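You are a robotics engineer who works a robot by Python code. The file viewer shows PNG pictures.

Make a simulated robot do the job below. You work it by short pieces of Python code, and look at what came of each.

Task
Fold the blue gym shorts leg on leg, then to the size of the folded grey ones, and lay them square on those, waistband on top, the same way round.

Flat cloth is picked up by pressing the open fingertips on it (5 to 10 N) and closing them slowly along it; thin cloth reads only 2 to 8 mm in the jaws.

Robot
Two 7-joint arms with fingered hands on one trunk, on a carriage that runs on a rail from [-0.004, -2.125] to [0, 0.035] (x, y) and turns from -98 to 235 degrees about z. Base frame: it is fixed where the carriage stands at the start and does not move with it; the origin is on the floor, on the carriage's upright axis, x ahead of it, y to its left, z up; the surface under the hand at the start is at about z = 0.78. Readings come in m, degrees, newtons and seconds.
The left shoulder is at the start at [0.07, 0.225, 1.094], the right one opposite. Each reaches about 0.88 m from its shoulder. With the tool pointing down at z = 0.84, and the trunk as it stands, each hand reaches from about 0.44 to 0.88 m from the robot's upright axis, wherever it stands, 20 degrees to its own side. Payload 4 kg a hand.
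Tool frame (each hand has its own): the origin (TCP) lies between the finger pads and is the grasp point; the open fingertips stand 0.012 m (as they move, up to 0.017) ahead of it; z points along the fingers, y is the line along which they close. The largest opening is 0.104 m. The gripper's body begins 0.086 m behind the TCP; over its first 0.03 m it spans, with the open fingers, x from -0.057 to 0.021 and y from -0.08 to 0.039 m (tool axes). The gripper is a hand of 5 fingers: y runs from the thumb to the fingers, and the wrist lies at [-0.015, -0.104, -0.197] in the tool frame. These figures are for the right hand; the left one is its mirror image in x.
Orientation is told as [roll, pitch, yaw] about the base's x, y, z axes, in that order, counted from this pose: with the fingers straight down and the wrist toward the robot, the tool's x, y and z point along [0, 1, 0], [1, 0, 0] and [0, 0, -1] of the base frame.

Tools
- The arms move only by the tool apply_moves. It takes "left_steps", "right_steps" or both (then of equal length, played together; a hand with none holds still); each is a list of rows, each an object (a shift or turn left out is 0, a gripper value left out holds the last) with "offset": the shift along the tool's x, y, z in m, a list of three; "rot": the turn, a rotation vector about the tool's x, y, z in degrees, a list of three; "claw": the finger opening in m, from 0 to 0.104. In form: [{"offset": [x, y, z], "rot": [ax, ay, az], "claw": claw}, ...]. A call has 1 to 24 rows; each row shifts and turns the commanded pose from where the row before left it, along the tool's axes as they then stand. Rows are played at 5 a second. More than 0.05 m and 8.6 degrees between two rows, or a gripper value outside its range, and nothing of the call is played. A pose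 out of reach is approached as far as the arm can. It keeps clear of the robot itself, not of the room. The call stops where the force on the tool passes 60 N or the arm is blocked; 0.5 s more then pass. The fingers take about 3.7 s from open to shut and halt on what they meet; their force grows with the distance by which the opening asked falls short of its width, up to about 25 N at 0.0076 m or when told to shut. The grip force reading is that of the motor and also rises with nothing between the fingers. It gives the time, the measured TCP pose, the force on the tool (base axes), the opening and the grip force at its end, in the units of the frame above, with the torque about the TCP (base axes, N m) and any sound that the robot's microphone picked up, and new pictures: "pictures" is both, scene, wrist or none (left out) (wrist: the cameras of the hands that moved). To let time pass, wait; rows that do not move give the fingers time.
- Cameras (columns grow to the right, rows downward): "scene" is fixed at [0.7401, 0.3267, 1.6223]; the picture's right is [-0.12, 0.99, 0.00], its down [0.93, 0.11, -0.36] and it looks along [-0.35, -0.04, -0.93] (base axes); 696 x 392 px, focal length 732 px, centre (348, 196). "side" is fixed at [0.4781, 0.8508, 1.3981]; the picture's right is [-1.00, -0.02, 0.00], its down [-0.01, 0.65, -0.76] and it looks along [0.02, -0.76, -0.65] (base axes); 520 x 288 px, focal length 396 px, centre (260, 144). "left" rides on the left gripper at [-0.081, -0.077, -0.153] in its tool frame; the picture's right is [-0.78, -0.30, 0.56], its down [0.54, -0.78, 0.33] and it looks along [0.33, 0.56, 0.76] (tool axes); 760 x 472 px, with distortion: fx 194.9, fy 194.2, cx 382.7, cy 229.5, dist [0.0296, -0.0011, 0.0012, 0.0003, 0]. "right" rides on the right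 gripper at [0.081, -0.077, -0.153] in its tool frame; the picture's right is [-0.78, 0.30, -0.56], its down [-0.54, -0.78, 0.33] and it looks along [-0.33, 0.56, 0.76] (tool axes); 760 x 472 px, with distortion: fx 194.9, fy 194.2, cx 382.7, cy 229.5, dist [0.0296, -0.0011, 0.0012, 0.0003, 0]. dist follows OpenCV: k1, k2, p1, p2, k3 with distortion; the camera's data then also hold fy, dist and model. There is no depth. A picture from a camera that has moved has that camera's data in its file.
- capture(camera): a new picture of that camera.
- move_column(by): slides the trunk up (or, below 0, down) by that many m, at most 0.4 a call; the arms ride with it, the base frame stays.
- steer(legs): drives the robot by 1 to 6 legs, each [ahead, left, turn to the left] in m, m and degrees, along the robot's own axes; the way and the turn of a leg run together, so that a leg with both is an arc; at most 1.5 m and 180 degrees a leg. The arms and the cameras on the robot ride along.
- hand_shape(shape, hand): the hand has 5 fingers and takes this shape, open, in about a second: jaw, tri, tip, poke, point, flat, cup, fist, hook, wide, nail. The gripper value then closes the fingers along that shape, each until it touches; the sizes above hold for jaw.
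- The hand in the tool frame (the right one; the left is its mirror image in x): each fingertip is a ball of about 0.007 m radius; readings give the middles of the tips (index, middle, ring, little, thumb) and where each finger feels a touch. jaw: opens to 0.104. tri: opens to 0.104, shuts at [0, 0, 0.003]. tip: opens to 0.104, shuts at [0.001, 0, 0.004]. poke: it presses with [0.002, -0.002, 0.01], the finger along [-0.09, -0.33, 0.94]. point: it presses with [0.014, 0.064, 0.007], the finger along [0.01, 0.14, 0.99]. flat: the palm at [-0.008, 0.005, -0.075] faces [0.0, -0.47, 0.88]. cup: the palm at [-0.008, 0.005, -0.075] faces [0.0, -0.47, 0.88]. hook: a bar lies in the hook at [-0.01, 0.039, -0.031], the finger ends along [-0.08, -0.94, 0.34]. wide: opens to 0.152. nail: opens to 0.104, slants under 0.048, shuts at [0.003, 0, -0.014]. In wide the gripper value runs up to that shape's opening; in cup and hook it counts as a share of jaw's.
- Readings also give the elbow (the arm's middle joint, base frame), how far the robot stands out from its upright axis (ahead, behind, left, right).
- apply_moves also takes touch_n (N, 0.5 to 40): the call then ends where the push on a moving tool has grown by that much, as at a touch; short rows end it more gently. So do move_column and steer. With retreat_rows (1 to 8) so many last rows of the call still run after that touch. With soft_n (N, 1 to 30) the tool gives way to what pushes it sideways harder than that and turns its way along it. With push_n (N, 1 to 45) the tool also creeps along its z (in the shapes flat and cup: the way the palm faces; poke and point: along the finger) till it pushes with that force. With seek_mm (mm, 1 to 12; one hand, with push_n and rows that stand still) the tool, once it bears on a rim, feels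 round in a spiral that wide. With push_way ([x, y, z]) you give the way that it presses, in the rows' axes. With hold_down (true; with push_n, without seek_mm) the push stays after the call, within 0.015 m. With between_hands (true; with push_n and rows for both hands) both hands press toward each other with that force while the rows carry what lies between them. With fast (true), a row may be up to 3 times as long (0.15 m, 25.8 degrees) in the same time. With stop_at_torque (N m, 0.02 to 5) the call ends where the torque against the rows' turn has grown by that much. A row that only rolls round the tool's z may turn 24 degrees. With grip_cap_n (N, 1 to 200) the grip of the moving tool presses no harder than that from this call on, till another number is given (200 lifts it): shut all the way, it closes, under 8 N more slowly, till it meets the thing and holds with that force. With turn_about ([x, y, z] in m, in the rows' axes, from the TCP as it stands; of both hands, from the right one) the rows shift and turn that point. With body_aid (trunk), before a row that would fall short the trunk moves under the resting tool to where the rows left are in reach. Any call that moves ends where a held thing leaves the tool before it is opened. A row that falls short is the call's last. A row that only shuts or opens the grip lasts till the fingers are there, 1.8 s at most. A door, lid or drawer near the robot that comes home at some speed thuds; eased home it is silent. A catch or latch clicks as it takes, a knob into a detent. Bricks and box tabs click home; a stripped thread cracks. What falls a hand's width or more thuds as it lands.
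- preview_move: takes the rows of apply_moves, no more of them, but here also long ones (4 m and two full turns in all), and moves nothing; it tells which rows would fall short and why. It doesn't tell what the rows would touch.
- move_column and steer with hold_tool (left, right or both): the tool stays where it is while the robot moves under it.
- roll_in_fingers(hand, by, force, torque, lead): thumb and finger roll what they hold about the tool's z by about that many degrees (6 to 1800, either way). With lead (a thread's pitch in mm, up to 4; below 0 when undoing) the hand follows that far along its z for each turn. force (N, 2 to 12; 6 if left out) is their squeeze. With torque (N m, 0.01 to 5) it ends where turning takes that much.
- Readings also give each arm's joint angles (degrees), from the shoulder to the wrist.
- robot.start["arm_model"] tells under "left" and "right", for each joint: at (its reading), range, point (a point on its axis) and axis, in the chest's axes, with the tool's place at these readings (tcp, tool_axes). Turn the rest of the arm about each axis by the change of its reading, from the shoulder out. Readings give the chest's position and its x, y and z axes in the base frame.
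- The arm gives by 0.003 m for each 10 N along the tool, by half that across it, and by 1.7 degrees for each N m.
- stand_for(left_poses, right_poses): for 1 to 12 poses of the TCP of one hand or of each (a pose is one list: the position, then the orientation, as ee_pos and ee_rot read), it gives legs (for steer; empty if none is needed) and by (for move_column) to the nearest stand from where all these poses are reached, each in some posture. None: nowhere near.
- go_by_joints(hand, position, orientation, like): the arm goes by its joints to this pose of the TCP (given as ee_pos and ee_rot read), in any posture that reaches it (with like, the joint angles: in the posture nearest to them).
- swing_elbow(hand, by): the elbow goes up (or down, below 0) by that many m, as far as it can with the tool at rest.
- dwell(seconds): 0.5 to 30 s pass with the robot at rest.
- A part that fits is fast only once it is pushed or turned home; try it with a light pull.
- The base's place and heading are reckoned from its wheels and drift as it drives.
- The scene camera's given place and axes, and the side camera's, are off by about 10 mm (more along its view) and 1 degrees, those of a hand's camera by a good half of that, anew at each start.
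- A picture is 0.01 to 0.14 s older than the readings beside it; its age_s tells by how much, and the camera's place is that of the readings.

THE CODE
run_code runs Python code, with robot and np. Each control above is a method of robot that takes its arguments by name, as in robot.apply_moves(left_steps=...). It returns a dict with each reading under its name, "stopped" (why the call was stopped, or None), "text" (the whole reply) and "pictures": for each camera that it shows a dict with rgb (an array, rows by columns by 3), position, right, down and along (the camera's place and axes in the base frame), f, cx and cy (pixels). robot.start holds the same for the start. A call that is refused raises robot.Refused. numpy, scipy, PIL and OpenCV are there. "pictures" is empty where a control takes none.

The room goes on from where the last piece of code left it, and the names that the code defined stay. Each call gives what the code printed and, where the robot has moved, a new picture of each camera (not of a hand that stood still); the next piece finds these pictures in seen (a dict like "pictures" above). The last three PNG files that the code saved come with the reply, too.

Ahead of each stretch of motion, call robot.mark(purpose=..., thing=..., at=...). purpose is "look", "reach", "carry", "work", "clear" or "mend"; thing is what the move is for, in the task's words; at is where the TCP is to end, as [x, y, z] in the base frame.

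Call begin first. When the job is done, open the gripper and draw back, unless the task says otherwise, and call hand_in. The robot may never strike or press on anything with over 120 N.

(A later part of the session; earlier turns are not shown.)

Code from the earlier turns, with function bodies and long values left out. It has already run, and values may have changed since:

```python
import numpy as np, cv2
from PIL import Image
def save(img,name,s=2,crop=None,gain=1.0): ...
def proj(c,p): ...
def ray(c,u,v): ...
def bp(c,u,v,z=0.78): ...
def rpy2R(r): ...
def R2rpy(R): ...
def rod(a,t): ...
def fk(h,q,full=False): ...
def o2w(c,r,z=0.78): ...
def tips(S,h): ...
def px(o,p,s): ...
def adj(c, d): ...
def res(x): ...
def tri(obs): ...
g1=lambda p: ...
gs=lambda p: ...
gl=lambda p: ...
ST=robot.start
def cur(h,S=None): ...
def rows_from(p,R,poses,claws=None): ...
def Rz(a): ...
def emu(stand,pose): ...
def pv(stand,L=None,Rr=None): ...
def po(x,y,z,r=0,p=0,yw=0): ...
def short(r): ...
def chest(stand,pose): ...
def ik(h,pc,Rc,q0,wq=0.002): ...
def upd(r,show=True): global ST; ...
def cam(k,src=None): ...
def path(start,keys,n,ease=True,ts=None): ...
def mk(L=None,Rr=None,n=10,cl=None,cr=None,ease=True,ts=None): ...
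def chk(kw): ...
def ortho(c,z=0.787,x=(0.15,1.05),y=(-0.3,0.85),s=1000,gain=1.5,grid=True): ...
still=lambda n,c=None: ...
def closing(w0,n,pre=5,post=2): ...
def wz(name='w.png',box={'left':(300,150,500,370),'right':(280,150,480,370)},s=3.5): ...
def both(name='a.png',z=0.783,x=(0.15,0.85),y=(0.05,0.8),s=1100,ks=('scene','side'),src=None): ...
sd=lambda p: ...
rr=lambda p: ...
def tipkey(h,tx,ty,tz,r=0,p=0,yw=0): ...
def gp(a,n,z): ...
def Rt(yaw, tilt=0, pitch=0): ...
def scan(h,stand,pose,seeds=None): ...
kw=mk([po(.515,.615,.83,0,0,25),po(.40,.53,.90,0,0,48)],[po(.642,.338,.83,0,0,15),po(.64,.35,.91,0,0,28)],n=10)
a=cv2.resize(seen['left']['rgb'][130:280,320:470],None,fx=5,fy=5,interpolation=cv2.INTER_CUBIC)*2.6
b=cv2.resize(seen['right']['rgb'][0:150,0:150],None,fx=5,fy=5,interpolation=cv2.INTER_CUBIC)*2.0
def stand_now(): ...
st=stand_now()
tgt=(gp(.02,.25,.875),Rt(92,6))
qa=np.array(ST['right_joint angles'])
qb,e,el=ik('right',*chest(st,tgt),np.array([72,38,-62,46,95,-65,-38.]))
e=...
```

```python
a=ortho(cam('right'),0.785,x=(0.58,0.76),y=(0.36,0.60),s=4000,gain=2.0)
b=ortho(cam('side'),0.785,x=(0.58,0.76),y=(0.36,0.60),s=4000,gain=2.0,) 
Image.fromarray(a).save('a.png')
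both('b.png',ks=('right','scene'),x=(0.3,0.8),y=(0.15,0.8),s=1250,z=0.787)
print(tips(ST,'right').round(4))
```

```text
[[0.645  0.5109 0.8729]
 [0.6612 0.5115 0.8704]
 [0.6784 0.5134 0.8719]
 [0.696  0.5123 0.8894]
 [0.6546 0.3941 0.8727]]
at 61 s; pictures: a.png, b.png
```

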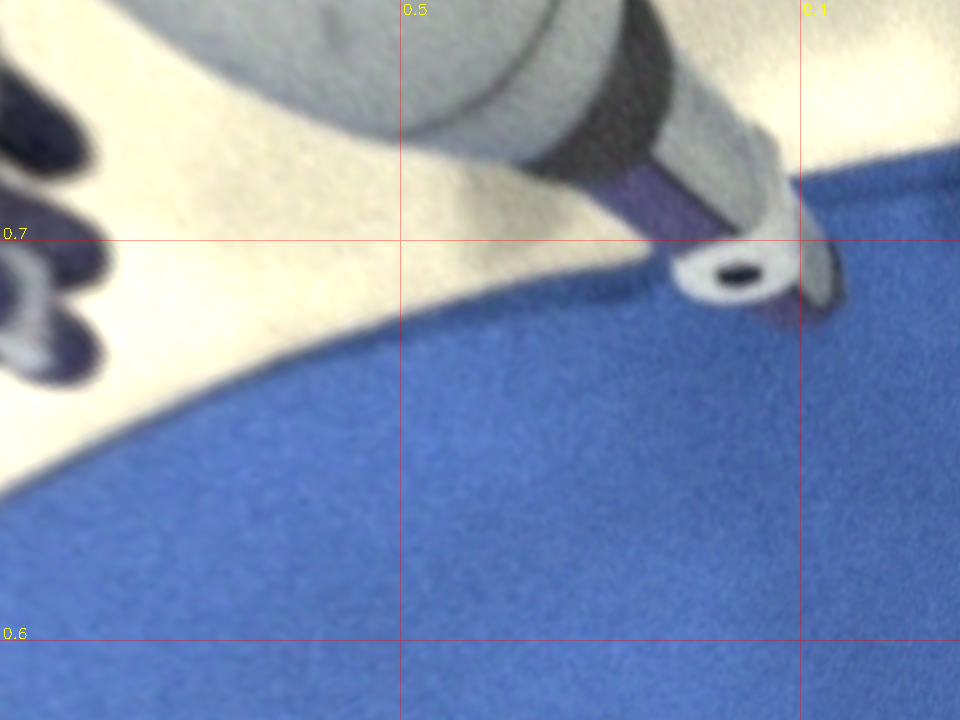

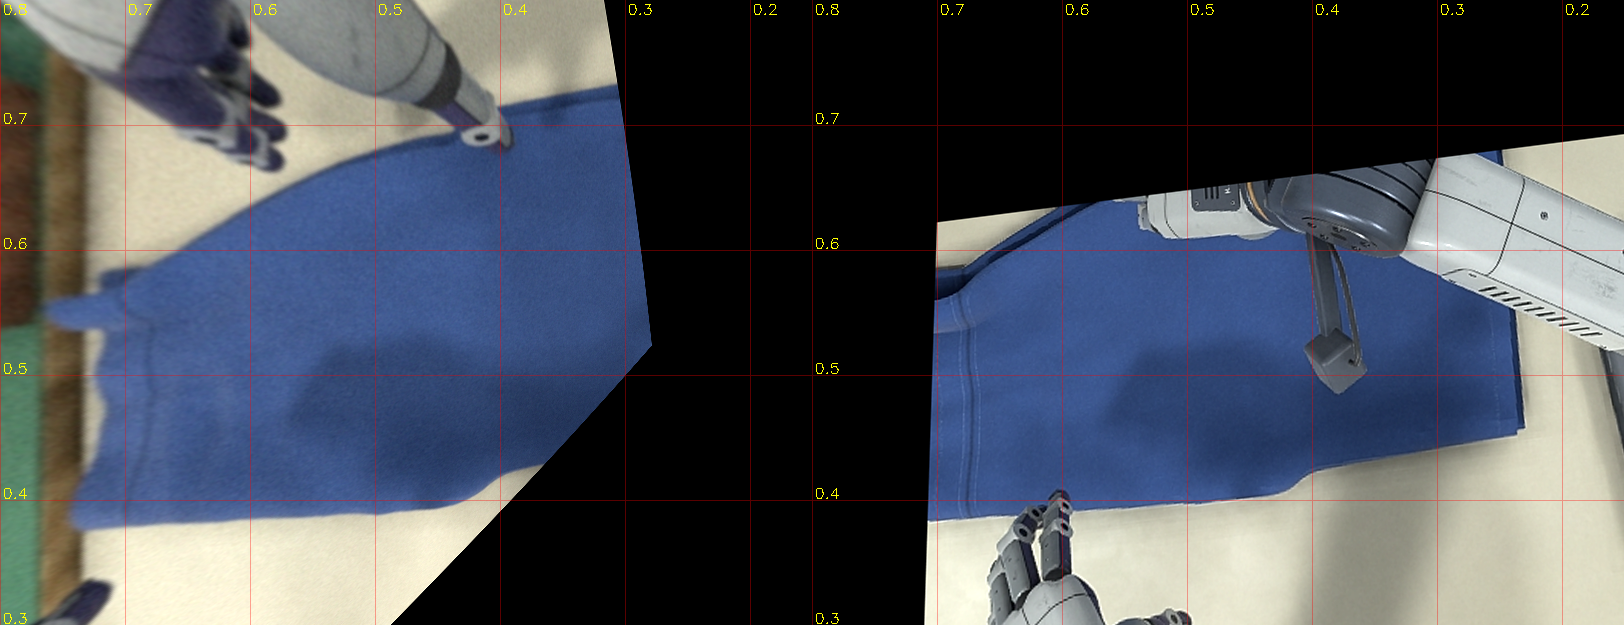

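```python
LG=(np.array([.445,.442,.806]),Rt(90,-2)); RG=(np.array([.668,.462,.806]),Rt(92,9))
kw=mk([(np.array([.437,.455,.855]),Rt(82,-2)),LG],[(np.array([.666,.461,.84]),Rt(92,8)),RG],n=12,cl=0.072,cr=0.072,ts=[0,2,3])
if chk(kw):
    robot.mark(purpose='reach',thing='both sides of the blue gym shorts at the cross fold',at=[0.668,0.462,0.799])
    r=upd(robot.apply_moves(**kw),False)
    r=upd(robot.apply_moves(left_steps=still(7),right_steps=still(7),push_n=7))
    for h in('left','right'): print(h,tips(ST,h).round(4).tolist())
```

```text
left_steps max step 0.015 5.5
right_steps max step 0.009 0.4
every row is in reach
t 67.4 stopped None base [-0.0014, 0.0315, 54.5] chest [-0.001, 0.0342, 1.0936]
left [0.4452, 0.4422, 0.7957] [-2.1, -0.2, 90.0] F [1.7, 1.3, 6.6] w 0.0638 g 0.1 q [73.4, -12.8, -85.6, 61.5, 35.9, -99.2, 107.0]
right [0.6656, 0.4621, 0.7946] [8.9, -0.4, 91.8] F [1.1, 0.4, 5.8] w 0.0701 g 0.0 q [70.2, 30.5, -57.1, 35.8, 92.8, -64.5, -40.8]
   left_mean force : [0.76, 0.34, 3.18]
   right_mean force : [0.87, 0.27, 2.74]
   left joints allow a turn about the tool's z of : [160.0, -10.0]
   right joints allow a turn about the tool's z of : [120.0, -10.0]
left [[0.4517, 0.4805, 0.7927], [0.434, 0.4827, 0.7919], [0.4181, 0.4769, 0.7951], [0.4018, 0.4784, 0.8064], [0.4466, 0.4034, 0.7931]]
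right [[0.6585, 0.5051, 0.7922], [0.6747, 0.5053, 0.7894], [0.6901, 0.5069, 0.7911], [0.7091, 0.5082, 0.8009], [0.6673, 0.4178, 0.7921]]
at 67 s; pictures: scene, right, left, side
```

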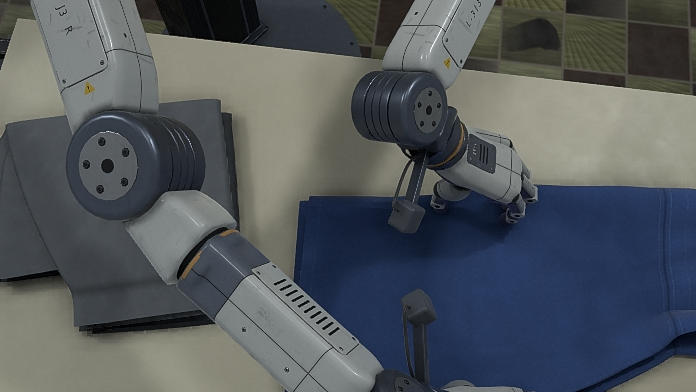

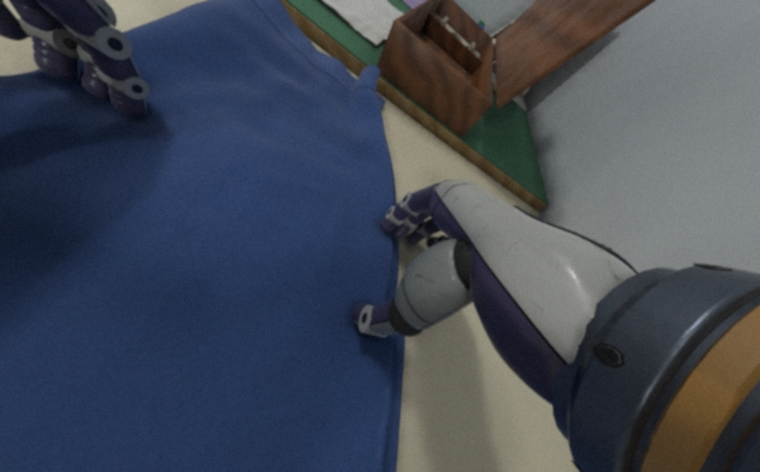

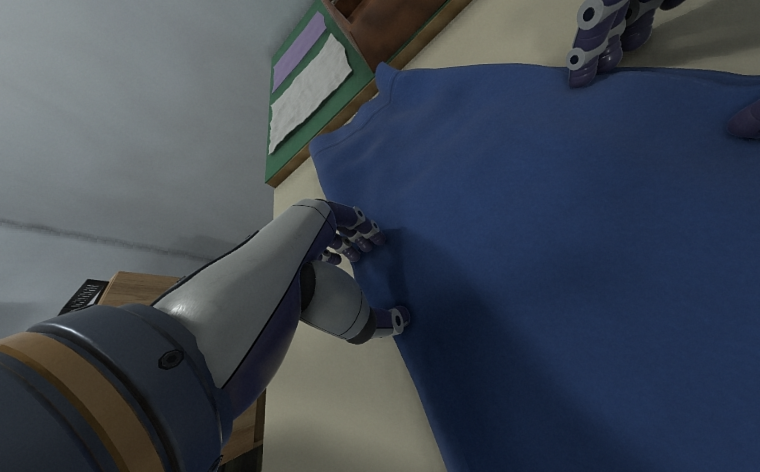

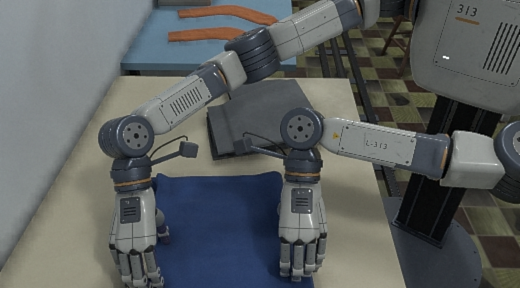

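```python
wz(); save(seen['side']['rgb'],'c.png',6,(120,150,330,288),gain=1.9)
print([l for l in r['text'].split('\n') if 'touch' in l or 'feel' in l])
```

```text
[]
at 67 s; pictures: w.png, c.png
```

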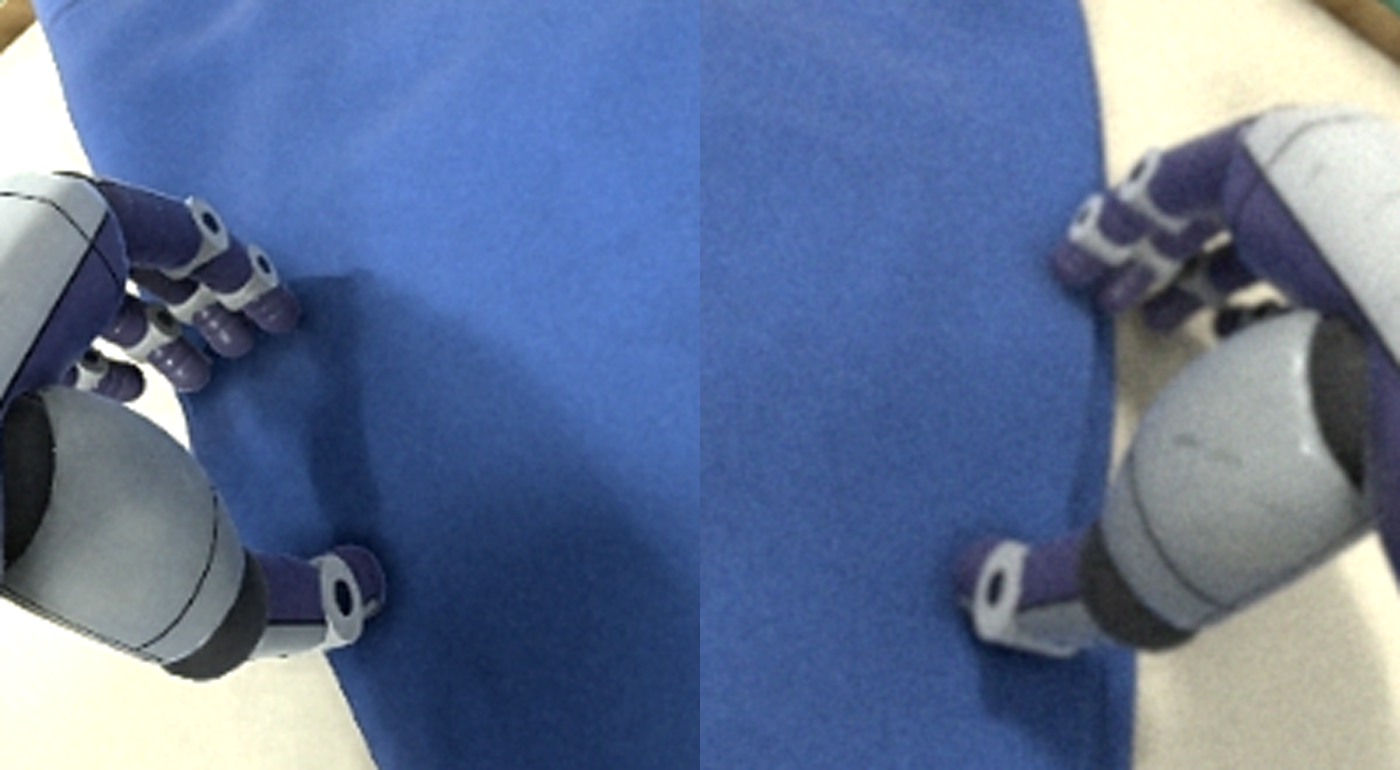

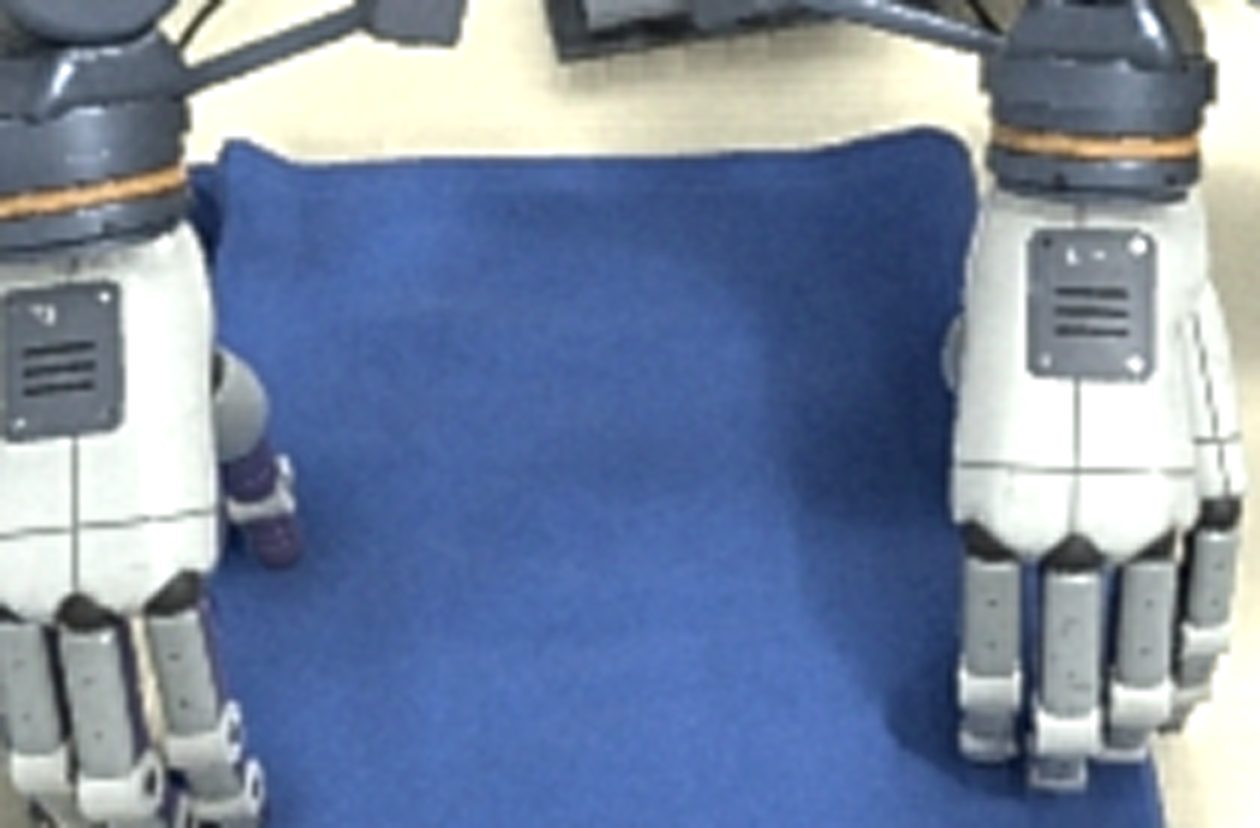

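```python
def closing2(w0,n=14,w1=0.013):
    rows=still(1); ws=np.linspace(w0,w1,n+1)
    for i in range(n): rows.append(dict(offset=[0,-float(ws[i]-ws[i+1])/2,0],rot=[0,0,0],claw=float(ws[i+1])))
    return rows+still(1,0.006)+still(3,0.0)
robot.mark(purpose='work',thing='pinch up the blue gym shorts along the cross fold',at=[0.667,0.434,0.795])
r=upd(robot.apply_moves(left_steps=closing2(0.068),right_steps=closing2(0.070),push_n=8))
for h in('left','right'): print(h,ST[h+'_fingertips'])
```

```text
t 71.7 stopped None base [-0.0014, 0.0315, 54.5] chest [-0.0014, 0.0342, 1.0936]
left [0.4454, 0.4151, 0.795] [-2.3, -0.6, 89.9] F [2.6, 2.0, 8.2] w 0.0136 g 25.1 q [72.4, -14.5, -85.8, 63.3, 35.0, -101.6, 109.3]
right [0.6643, 0.4359, 0.7936] [9.0, -0.9, 91.8] F [0.8, 2.7, 8.2] w 0.0154 g 25.4 q [66.4, 36.7, -55.9, 46.0, 93.0, -63.9, -37.5]
   left_mean force : [1.29, 2.71, 9.02]
   right_mean force : [0.05, 2.84, 8.59]
   left joints allow a turn about the tool's z of : [170.0, -10.0]
   right joints allow a turn about the tool's z of : [130.0, -20.0]
left [[-0.0039, 0.0156, 0.0033], [0.0123, 0.0164, 0.0039], [0.0279, 0.0123, 0.0005], [0.0424, 0.012, -0.0123], [-0.0018, -0.0006, -0.001]]
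right [[0.0067, 0.0173, 0.0035], [-0.0107, 0.0149, 0.0024], [-0.0273, 0.0113, 0.0007], [-0.0417, 0.013, -0.0118], [0.0015, -0.0027, -0.001]]
at 72 s; pictures: scene, right, left, side
```

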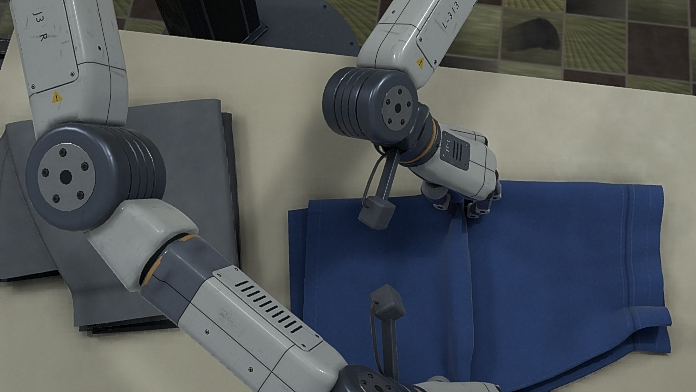

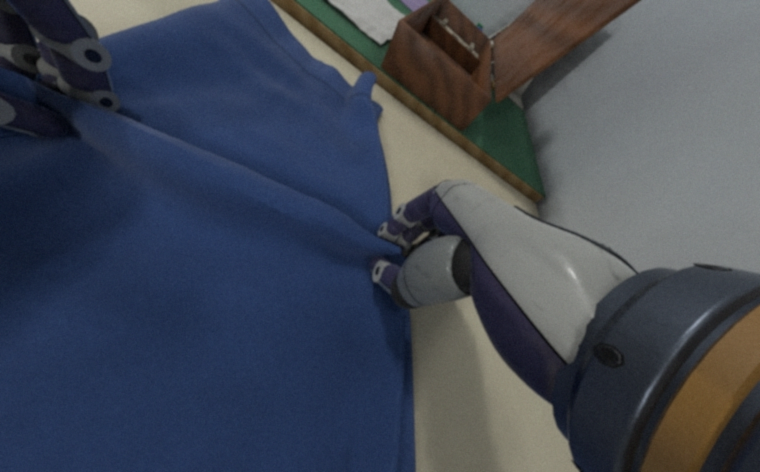

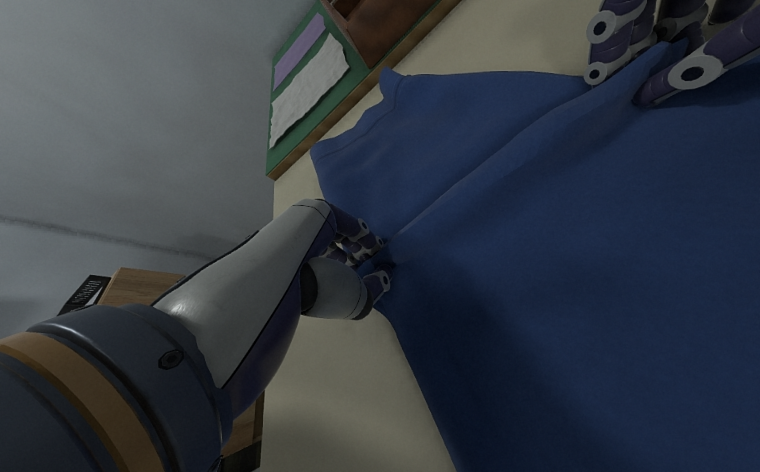

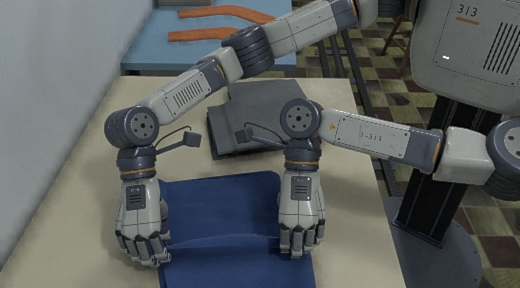

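```python
wz(); save(seen['side']['rgb'],'c.png',6,(120,150,330,288),gain=1.9)
a=cv2.resize(seen['left']['rgb'][0:160,560:760],None,fx=4,fy=4,interpolation=cv2.INTER_CUBIC)*2.6
b=cv2.resize(seen['right']['rgb'][20:180,0:200],None,fx=4,fy=4,interpolation=cv2.INTER_CUBIC)*2.0
Image.fromarray(np.clip(np.hstack([a,b]),0,255).astype(np.uint8)).save('b.png')
```

```text
at 72 s; pictures: w.png, c.png, b.png
```

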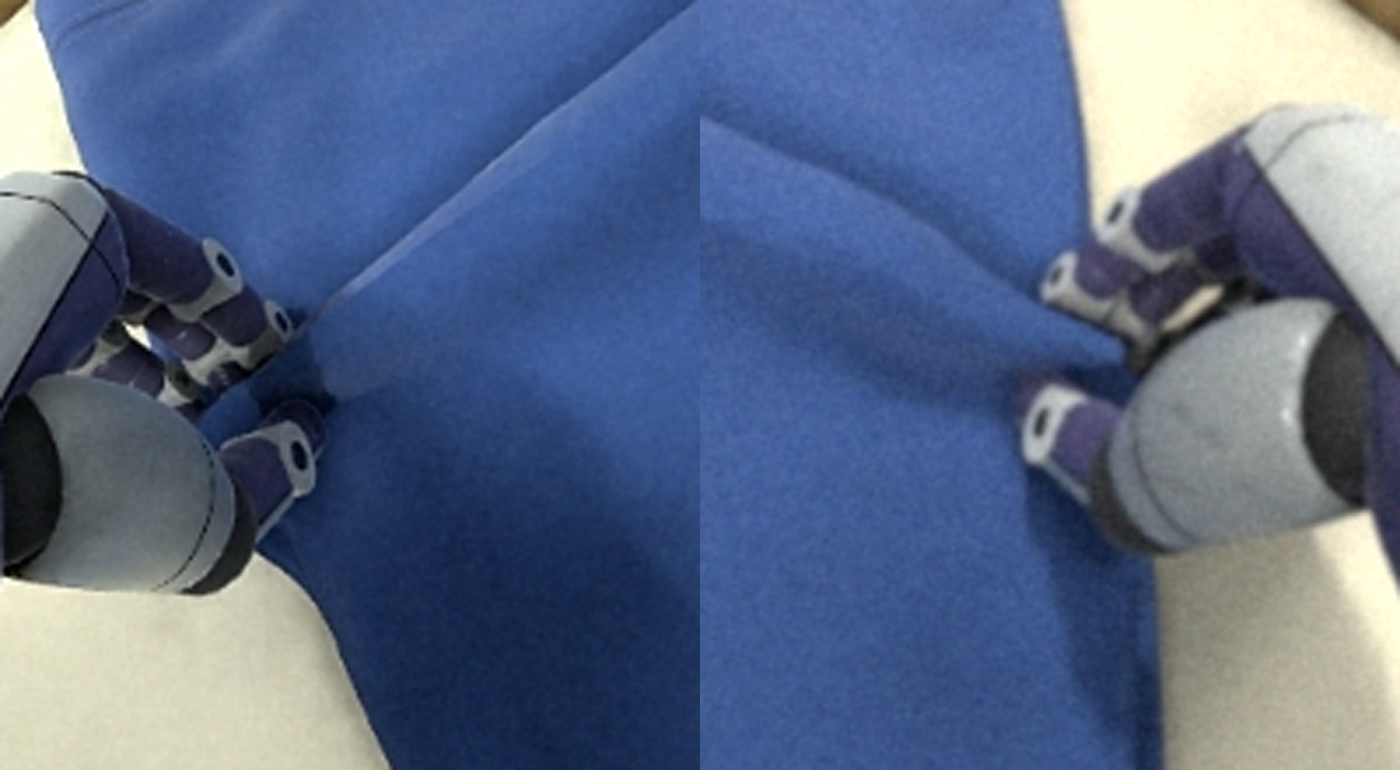

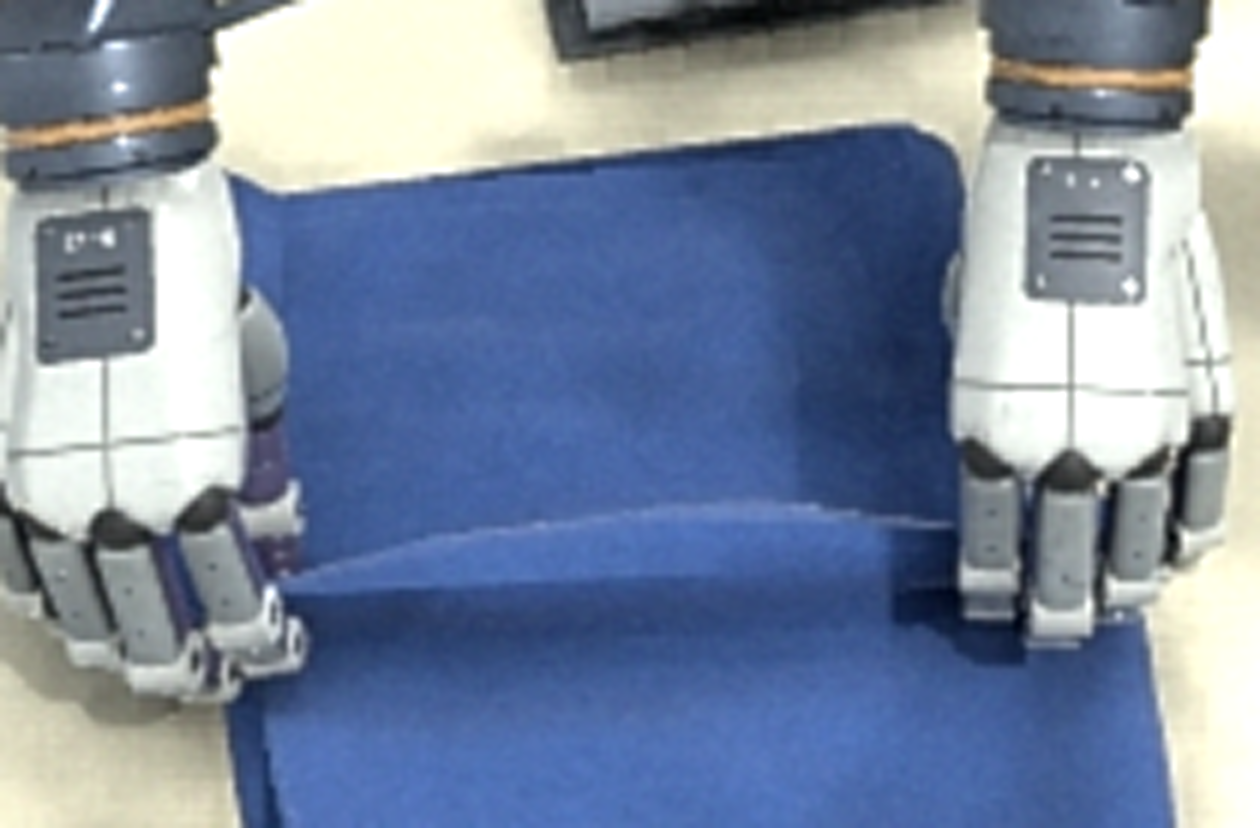

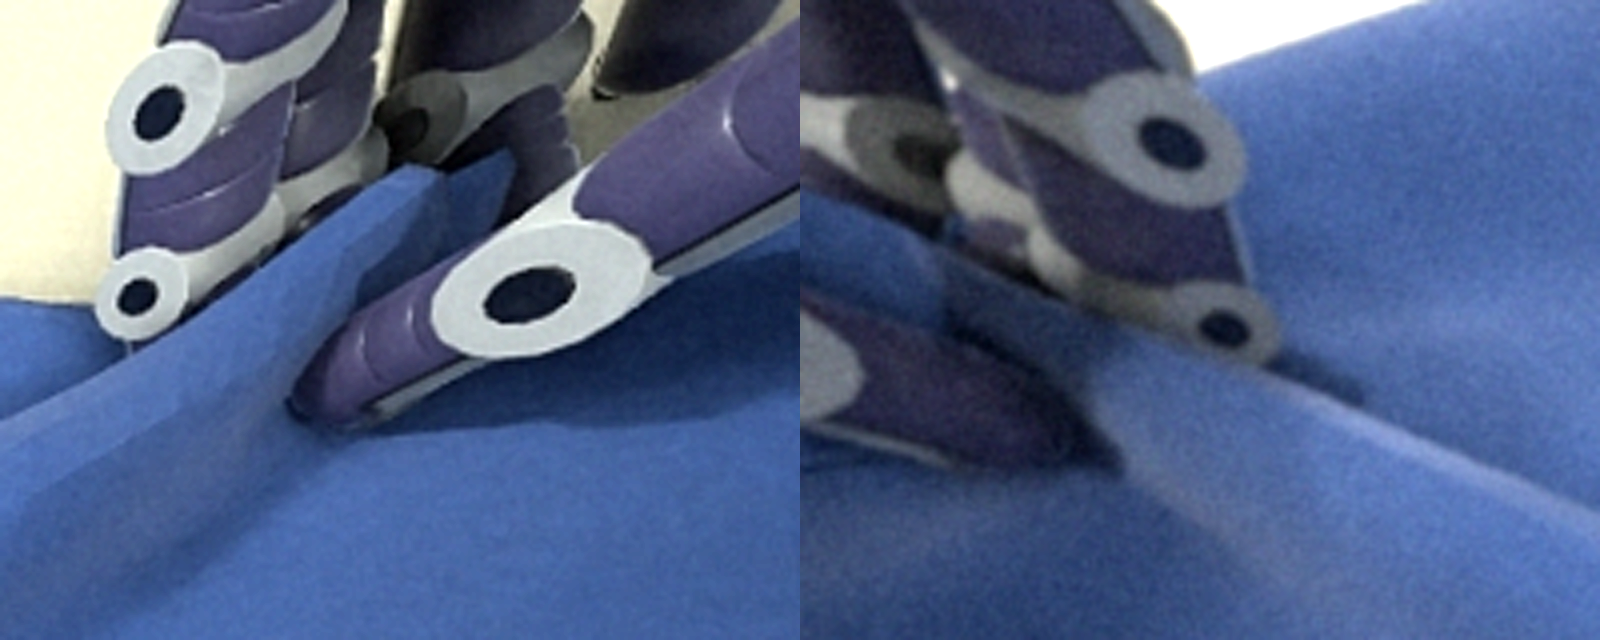

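```python
PIN={k:dict(v) for k,v in seen.items()}
both(x=(0.3,0.8),y=(0.15,0.8),s=1250,z=0.787)
pl,Rl=cur('left'); pr,Rr_=cur('right')
kw=mk([(np.array([.4455,.415,.83]),Rt(90,-2,-1)),(np.array([.447,.413,.925]),Rt(90,-2,-12))],[(np.array([.665,.436,.83]),Rt(92,9,-1)),(np.array([.666,.433,.925]),Rt(93,7,-12))],n=14,ts=[0,1.3,4])
if chk(kw):
    robot.mark(purpose='work',thing='fold the blue gym shorts across, to the size of the grey ones',at=[0.666,0.433,1.08])
    r=upd(robot.apply_moves(**kw))
```

```text
left_steps max step 0.012 1.5
right_steps max step 0.012 1.5
every row is in reach
t 75.1 stopped None base [-0.0014, 0.0315, 54.5] chest [0.0002, 0.0351, 1.0945]
left [0.4476, 0.413, 0.9201] [-1.6, -11.2, 89.8] F [0.5, 0.1, -1.4] w 0.0106 g 24.8 q [91.0, -17.2, -91.5, 67.2, 47.2, -109.4, 112.4]
right [0.668, 0.4328, 0.9187] [7.2, -11.1, 93.3] F [-0.2, 0.2, -0.8] w 0.0077 g 25.3 q [70.5, 44.7, -50.9, 59.3, 96.2, -65.8, -33.1]
   left joints allow a turn about the tool's z of : [180.0, -10.0]
   right joints allow a turn about the tool's z of : [140.0, -30.0]
at 75 s; pictures: scene, right, left, side, a.png
```

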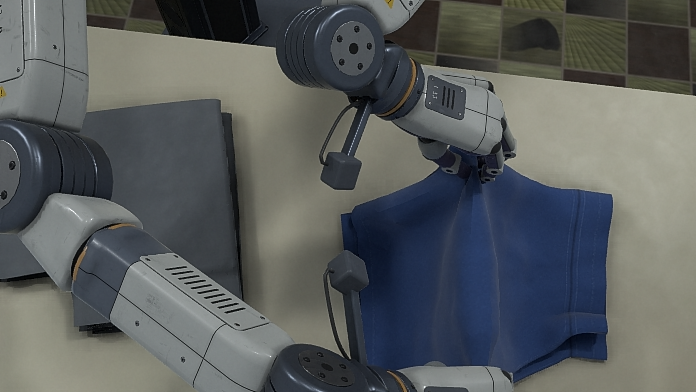

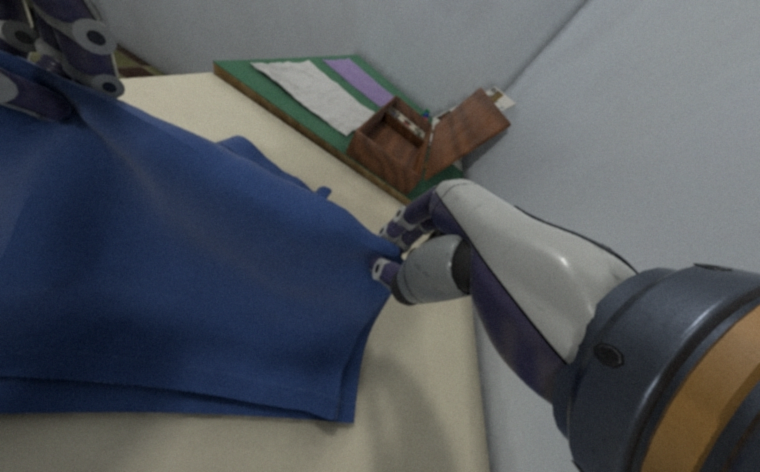

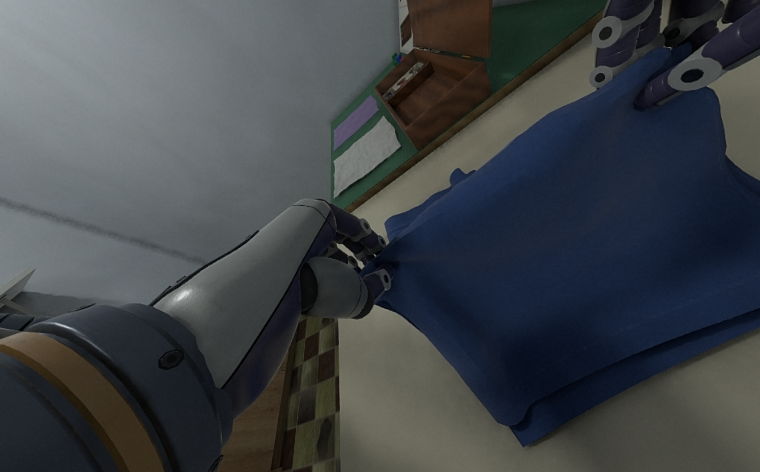

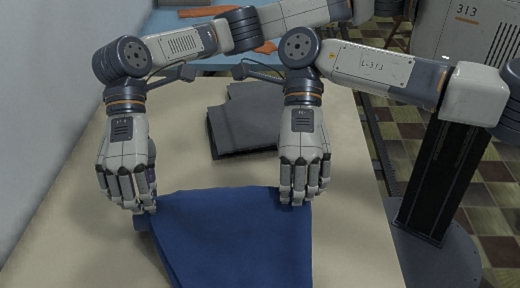

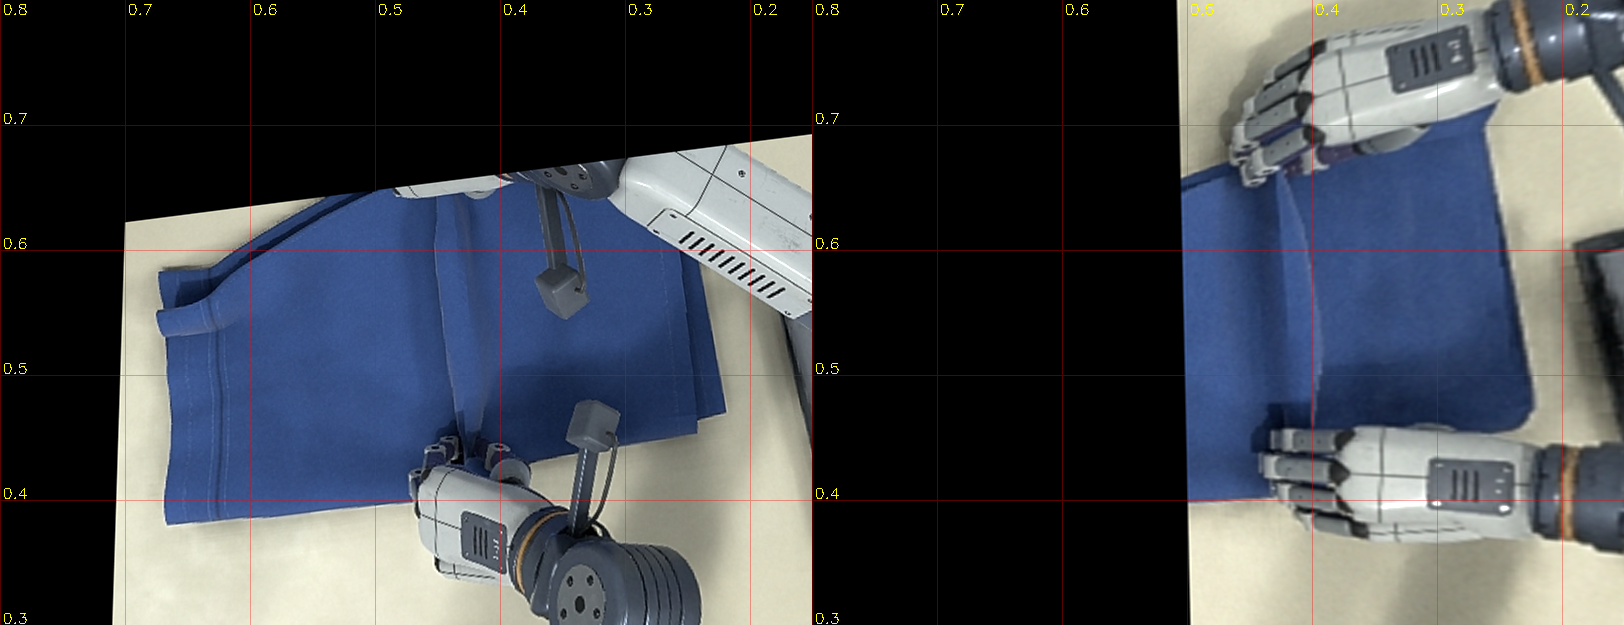

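```python
a=cv2.resize(seen['left']['rgb'][0:200,560:760],None,fx=4,fy=4,interpolation=cv2.INTER_CUBIC)*2.6
b=cv2.resize(seen['right']['rgb'][220:440,250:470],(800,800),interpolation=cv2.INTER_CUBIC)*2.0
Image.fromarray(np.clip(np.hstack([a,b]),0,255).astype(np.uint8)).save('b.png')
save(seen['side']['rgb'],'c.png',6,(100,150,330,288),gain=1.9)
for h in('left','right'): print(h,ST[h+'_fingertips'])
```

```text
left [[-0.007, 0.016, 0.0049], [0.0106, 0.014, 0.0038], [0.028, 0.0086, 0.0021], [0.0427, 0.011, -0.0122], [-0.0027, -0.0012, -0.0008]]
right [[0.0062, 0.0174, 0.0052], [-0.0113, 0.0134, 0.0046], [-0.0285, 0.0066, -0.0003], [-0.0435, 0.0098, -0.0123], [0.0023, -0.0022, 0.0003]]
at 75 s; pictures: b.png, c.png
```

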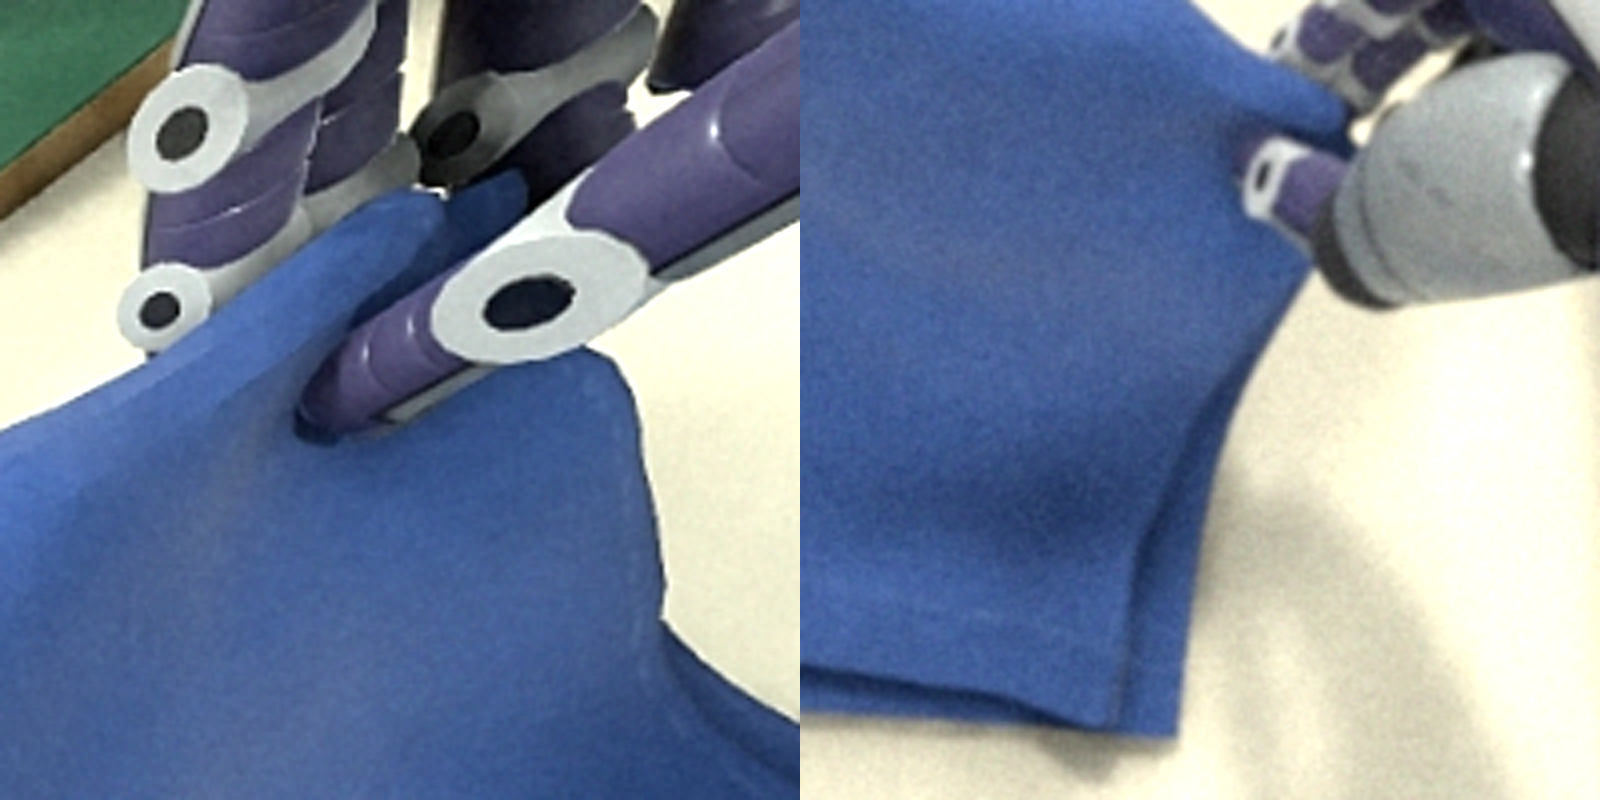

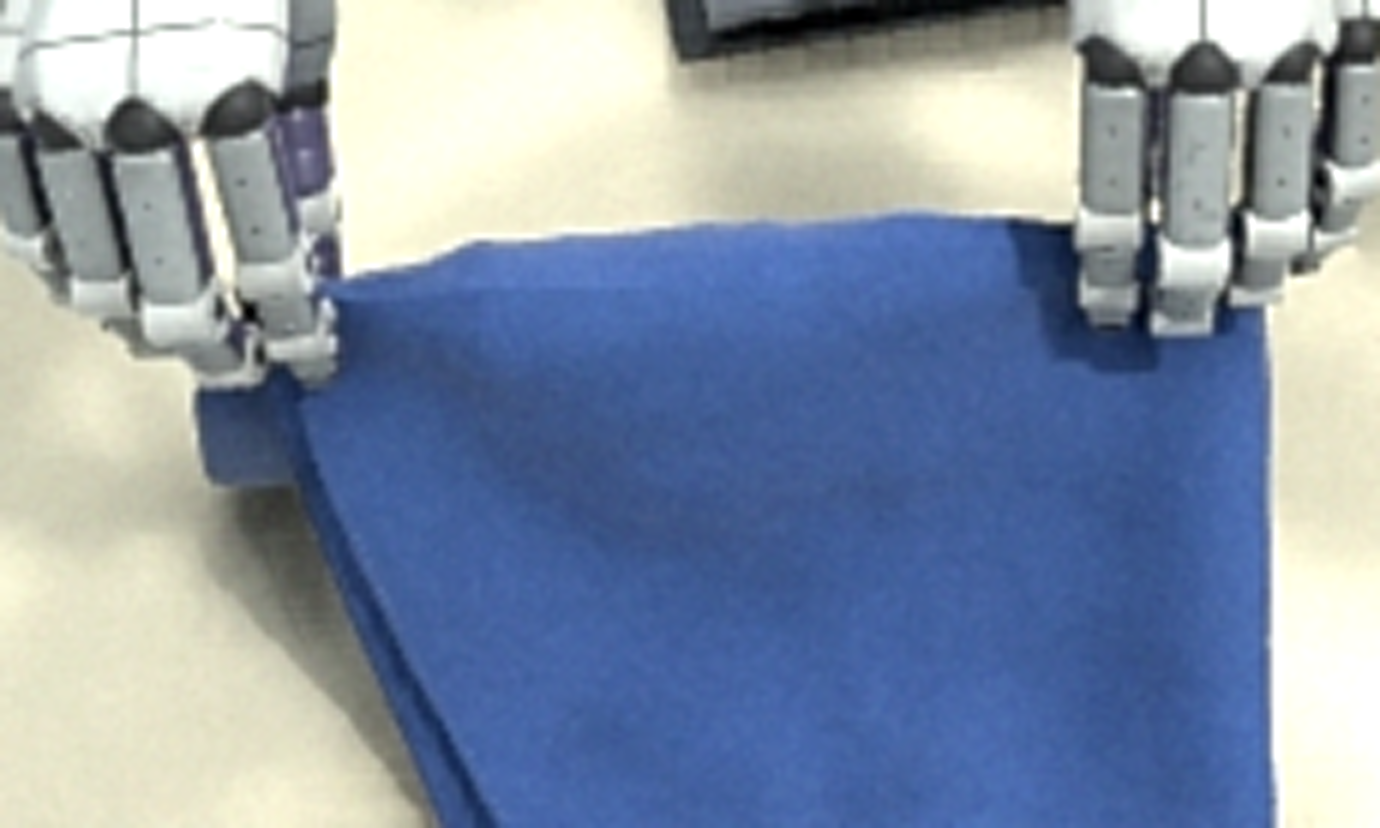

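```python
r=upd(robot.move_column(by=0.155))
FW=np.array([np.cos(np.radians(15)),np.sin(np.radians(15)),0]); RT=np.array([FW[1],-FW[0],0]); G0=np.array([0.345,0.114,0])
DH=0.221
def lay(f,z,pitch,lat=0.034):
    pl=G0+f*FW+lat*RT+[0,0,z]
    return (pl,Rt(10,-2,pitch)),(pl+DH*RT,Rt(13,7,pitch))
seq=[lay(.26,1.07,-12),lay(.2,0.99,-20),lay(.1,0.9,-30),lay(.022,.835,-35),lay(-.015,.835,-35),lay(-.015,.92,-20)]
for st in [(-0.17,36,1.249),(-0.14,30,1.249),(-0.1,22,1.249),(-0.2,34,1.249)]:
    print(st,short(pv(st,[s[0] for s in seq],[s[1] for s in seq])))
```

```text
t 77.8 stopped None base [-0.0014, 0.0315, 54.5] chest [0.0009, 0.0355, 1.2504]
left [0.4485, 0.4133, 1.0734] [-1.6, -11.1, 89.8] F [0.5, -0.1, -1.6] w 0.0106 g 24.7 q [90.7, -17.3, -91.5, 67.1, 46.9, -109.3, 112.4]
right [0.6684, 0.4331, 1.0715] [7.2, -11.1, 93.3] F [0.0, 0.0, -1.1] w 0.0075 g 24.7 q [70.1, 44.6, -50.5, 59.4, 95.9, -65.8, -33.1]
(-0.17, 36, 1.249) right hand would fall short: row 6 (row 6: joint 4 at its end (1 is at the shoulder); short by 0.026 m and 5.0 degrees; the last pose is in reach with the trunk moved by 0.05 m; with body_aid the robot looks for a place from which the rows are in reach)
(-0.14, 30, 1.249) right hand would fall short: row 6 (row 6: joint 4 at its end (1 is at the shoulder); short by 0.027 m and 5.0 degrees; the last pose is in reach with the trunk moved by 0.05 m; with body_aid the robot looks for a place from which the rows are in reach)
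(-0.1, 22, 1.249) right hand would fall short: row 6 (row 6: joint 4 at its end (1 is at the shoulder); short by 0.025 m and 4.0 degrees; the last pose is in reach with the trunk moved by 0.05 m; with body_aid the robot looks for a place from which the rows are in reach)
(-0.2, 34, 1.249) right hand would fall short: row 6 (row 6: joint 4 at its end (1 is at the shoulder); short by 0.01 m and 2.0 degrees; the last pose is in reach with the trunk moved by 0.05 m; with body_aid the robot looks for a place from which the rows are in reach)
at 78 s; pictures: scene, right, left, side
```

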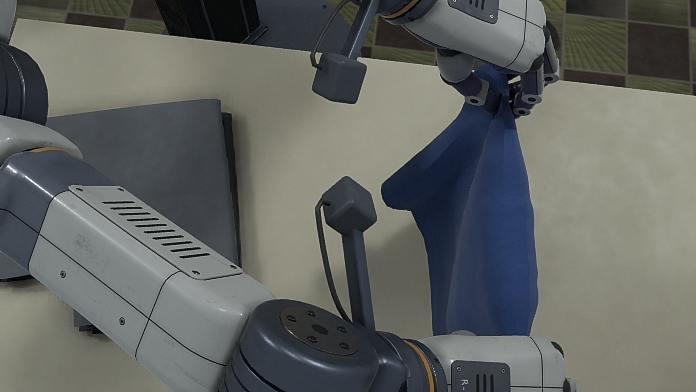

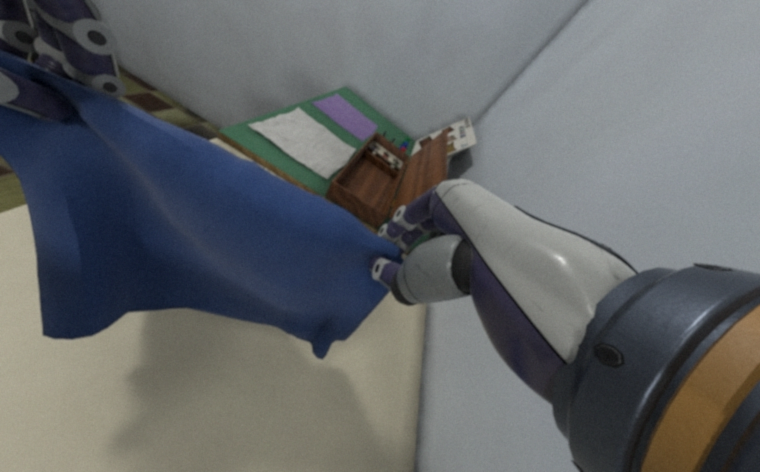

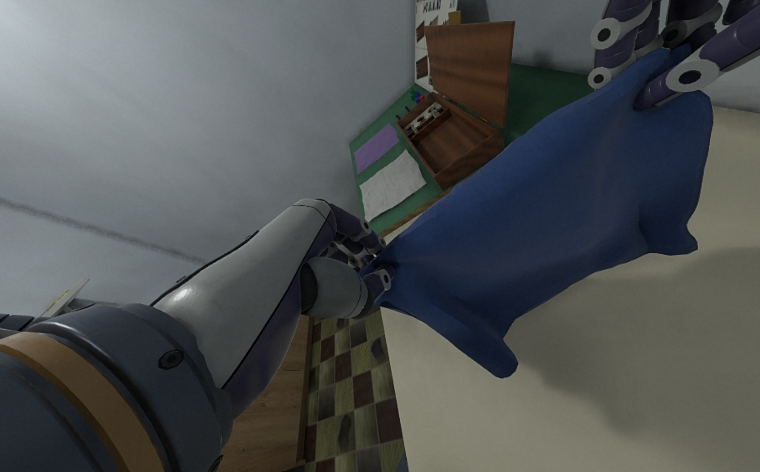

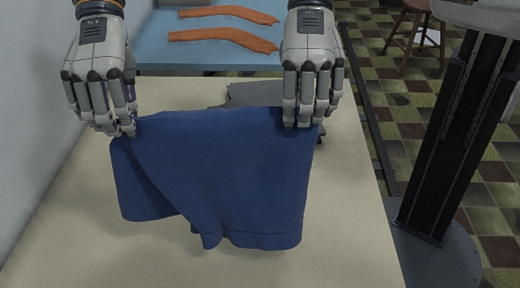

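```python
cs,cd,cl_,cr_=cam('scene'),cam('side'),cam('left'),cam('right')
a=cv2.resize(seen['left']['rgb'][60:400,360:740],None,fx=2.3,fy=2.3,interpolation=cv2.INTER_CUBIC)*2.8
b=cv2.resize(seen['right']['rgb'][40:380,0:400],None,fx=2.3,fy=2.3,interpolation=cv2.INTER_CUBIC)*2.1
Image.fromarray(np.clip(np.hstack([a,b]),0,255).astype(np.uint8)).save('b.png')
save(seen['side']['rgb'],'c.png',5,(90,90,340,270),gain=2.0)
save(seen['scene']['rgb'],'a.png',3.5,(350,50,580,350),gain=2.3)
print('flare tip',tri([(cs,(383,190)),(cl_,(513,374)),(cr_,(48,336))]))
print('flare root',tri([(cs,(411,210)),(cl_,(507,335)),(cr_,(130,311))]))
print('outer hem',tri([(cl_,(697,248)),(cr_,(321,357))]))
print('L',cur('left')[0],'R',cur('right')[0])
```

```text
flare tip (array([0.49046626, 0.32815643, 0.94728658]), [[-2.4, 0.5], [-0.8, -0.9], [2.5, -2.6]])
flare root (array([0.50273451, 0.35880285, 0.92847685]), [[-2.1, 2.0], [0.3, 1.4], [1.7, -4.3]])
outer hem (array([0.69336949, 0.38373789, 0.89616732]), [[-0.3, -0.1], [-0.1, 0.2]])
L [0.4485 0.4133 1.0734] R [0.6684 0.4331 1.0715]
at 78 s; pictures: b.png, c.png, a.png
```

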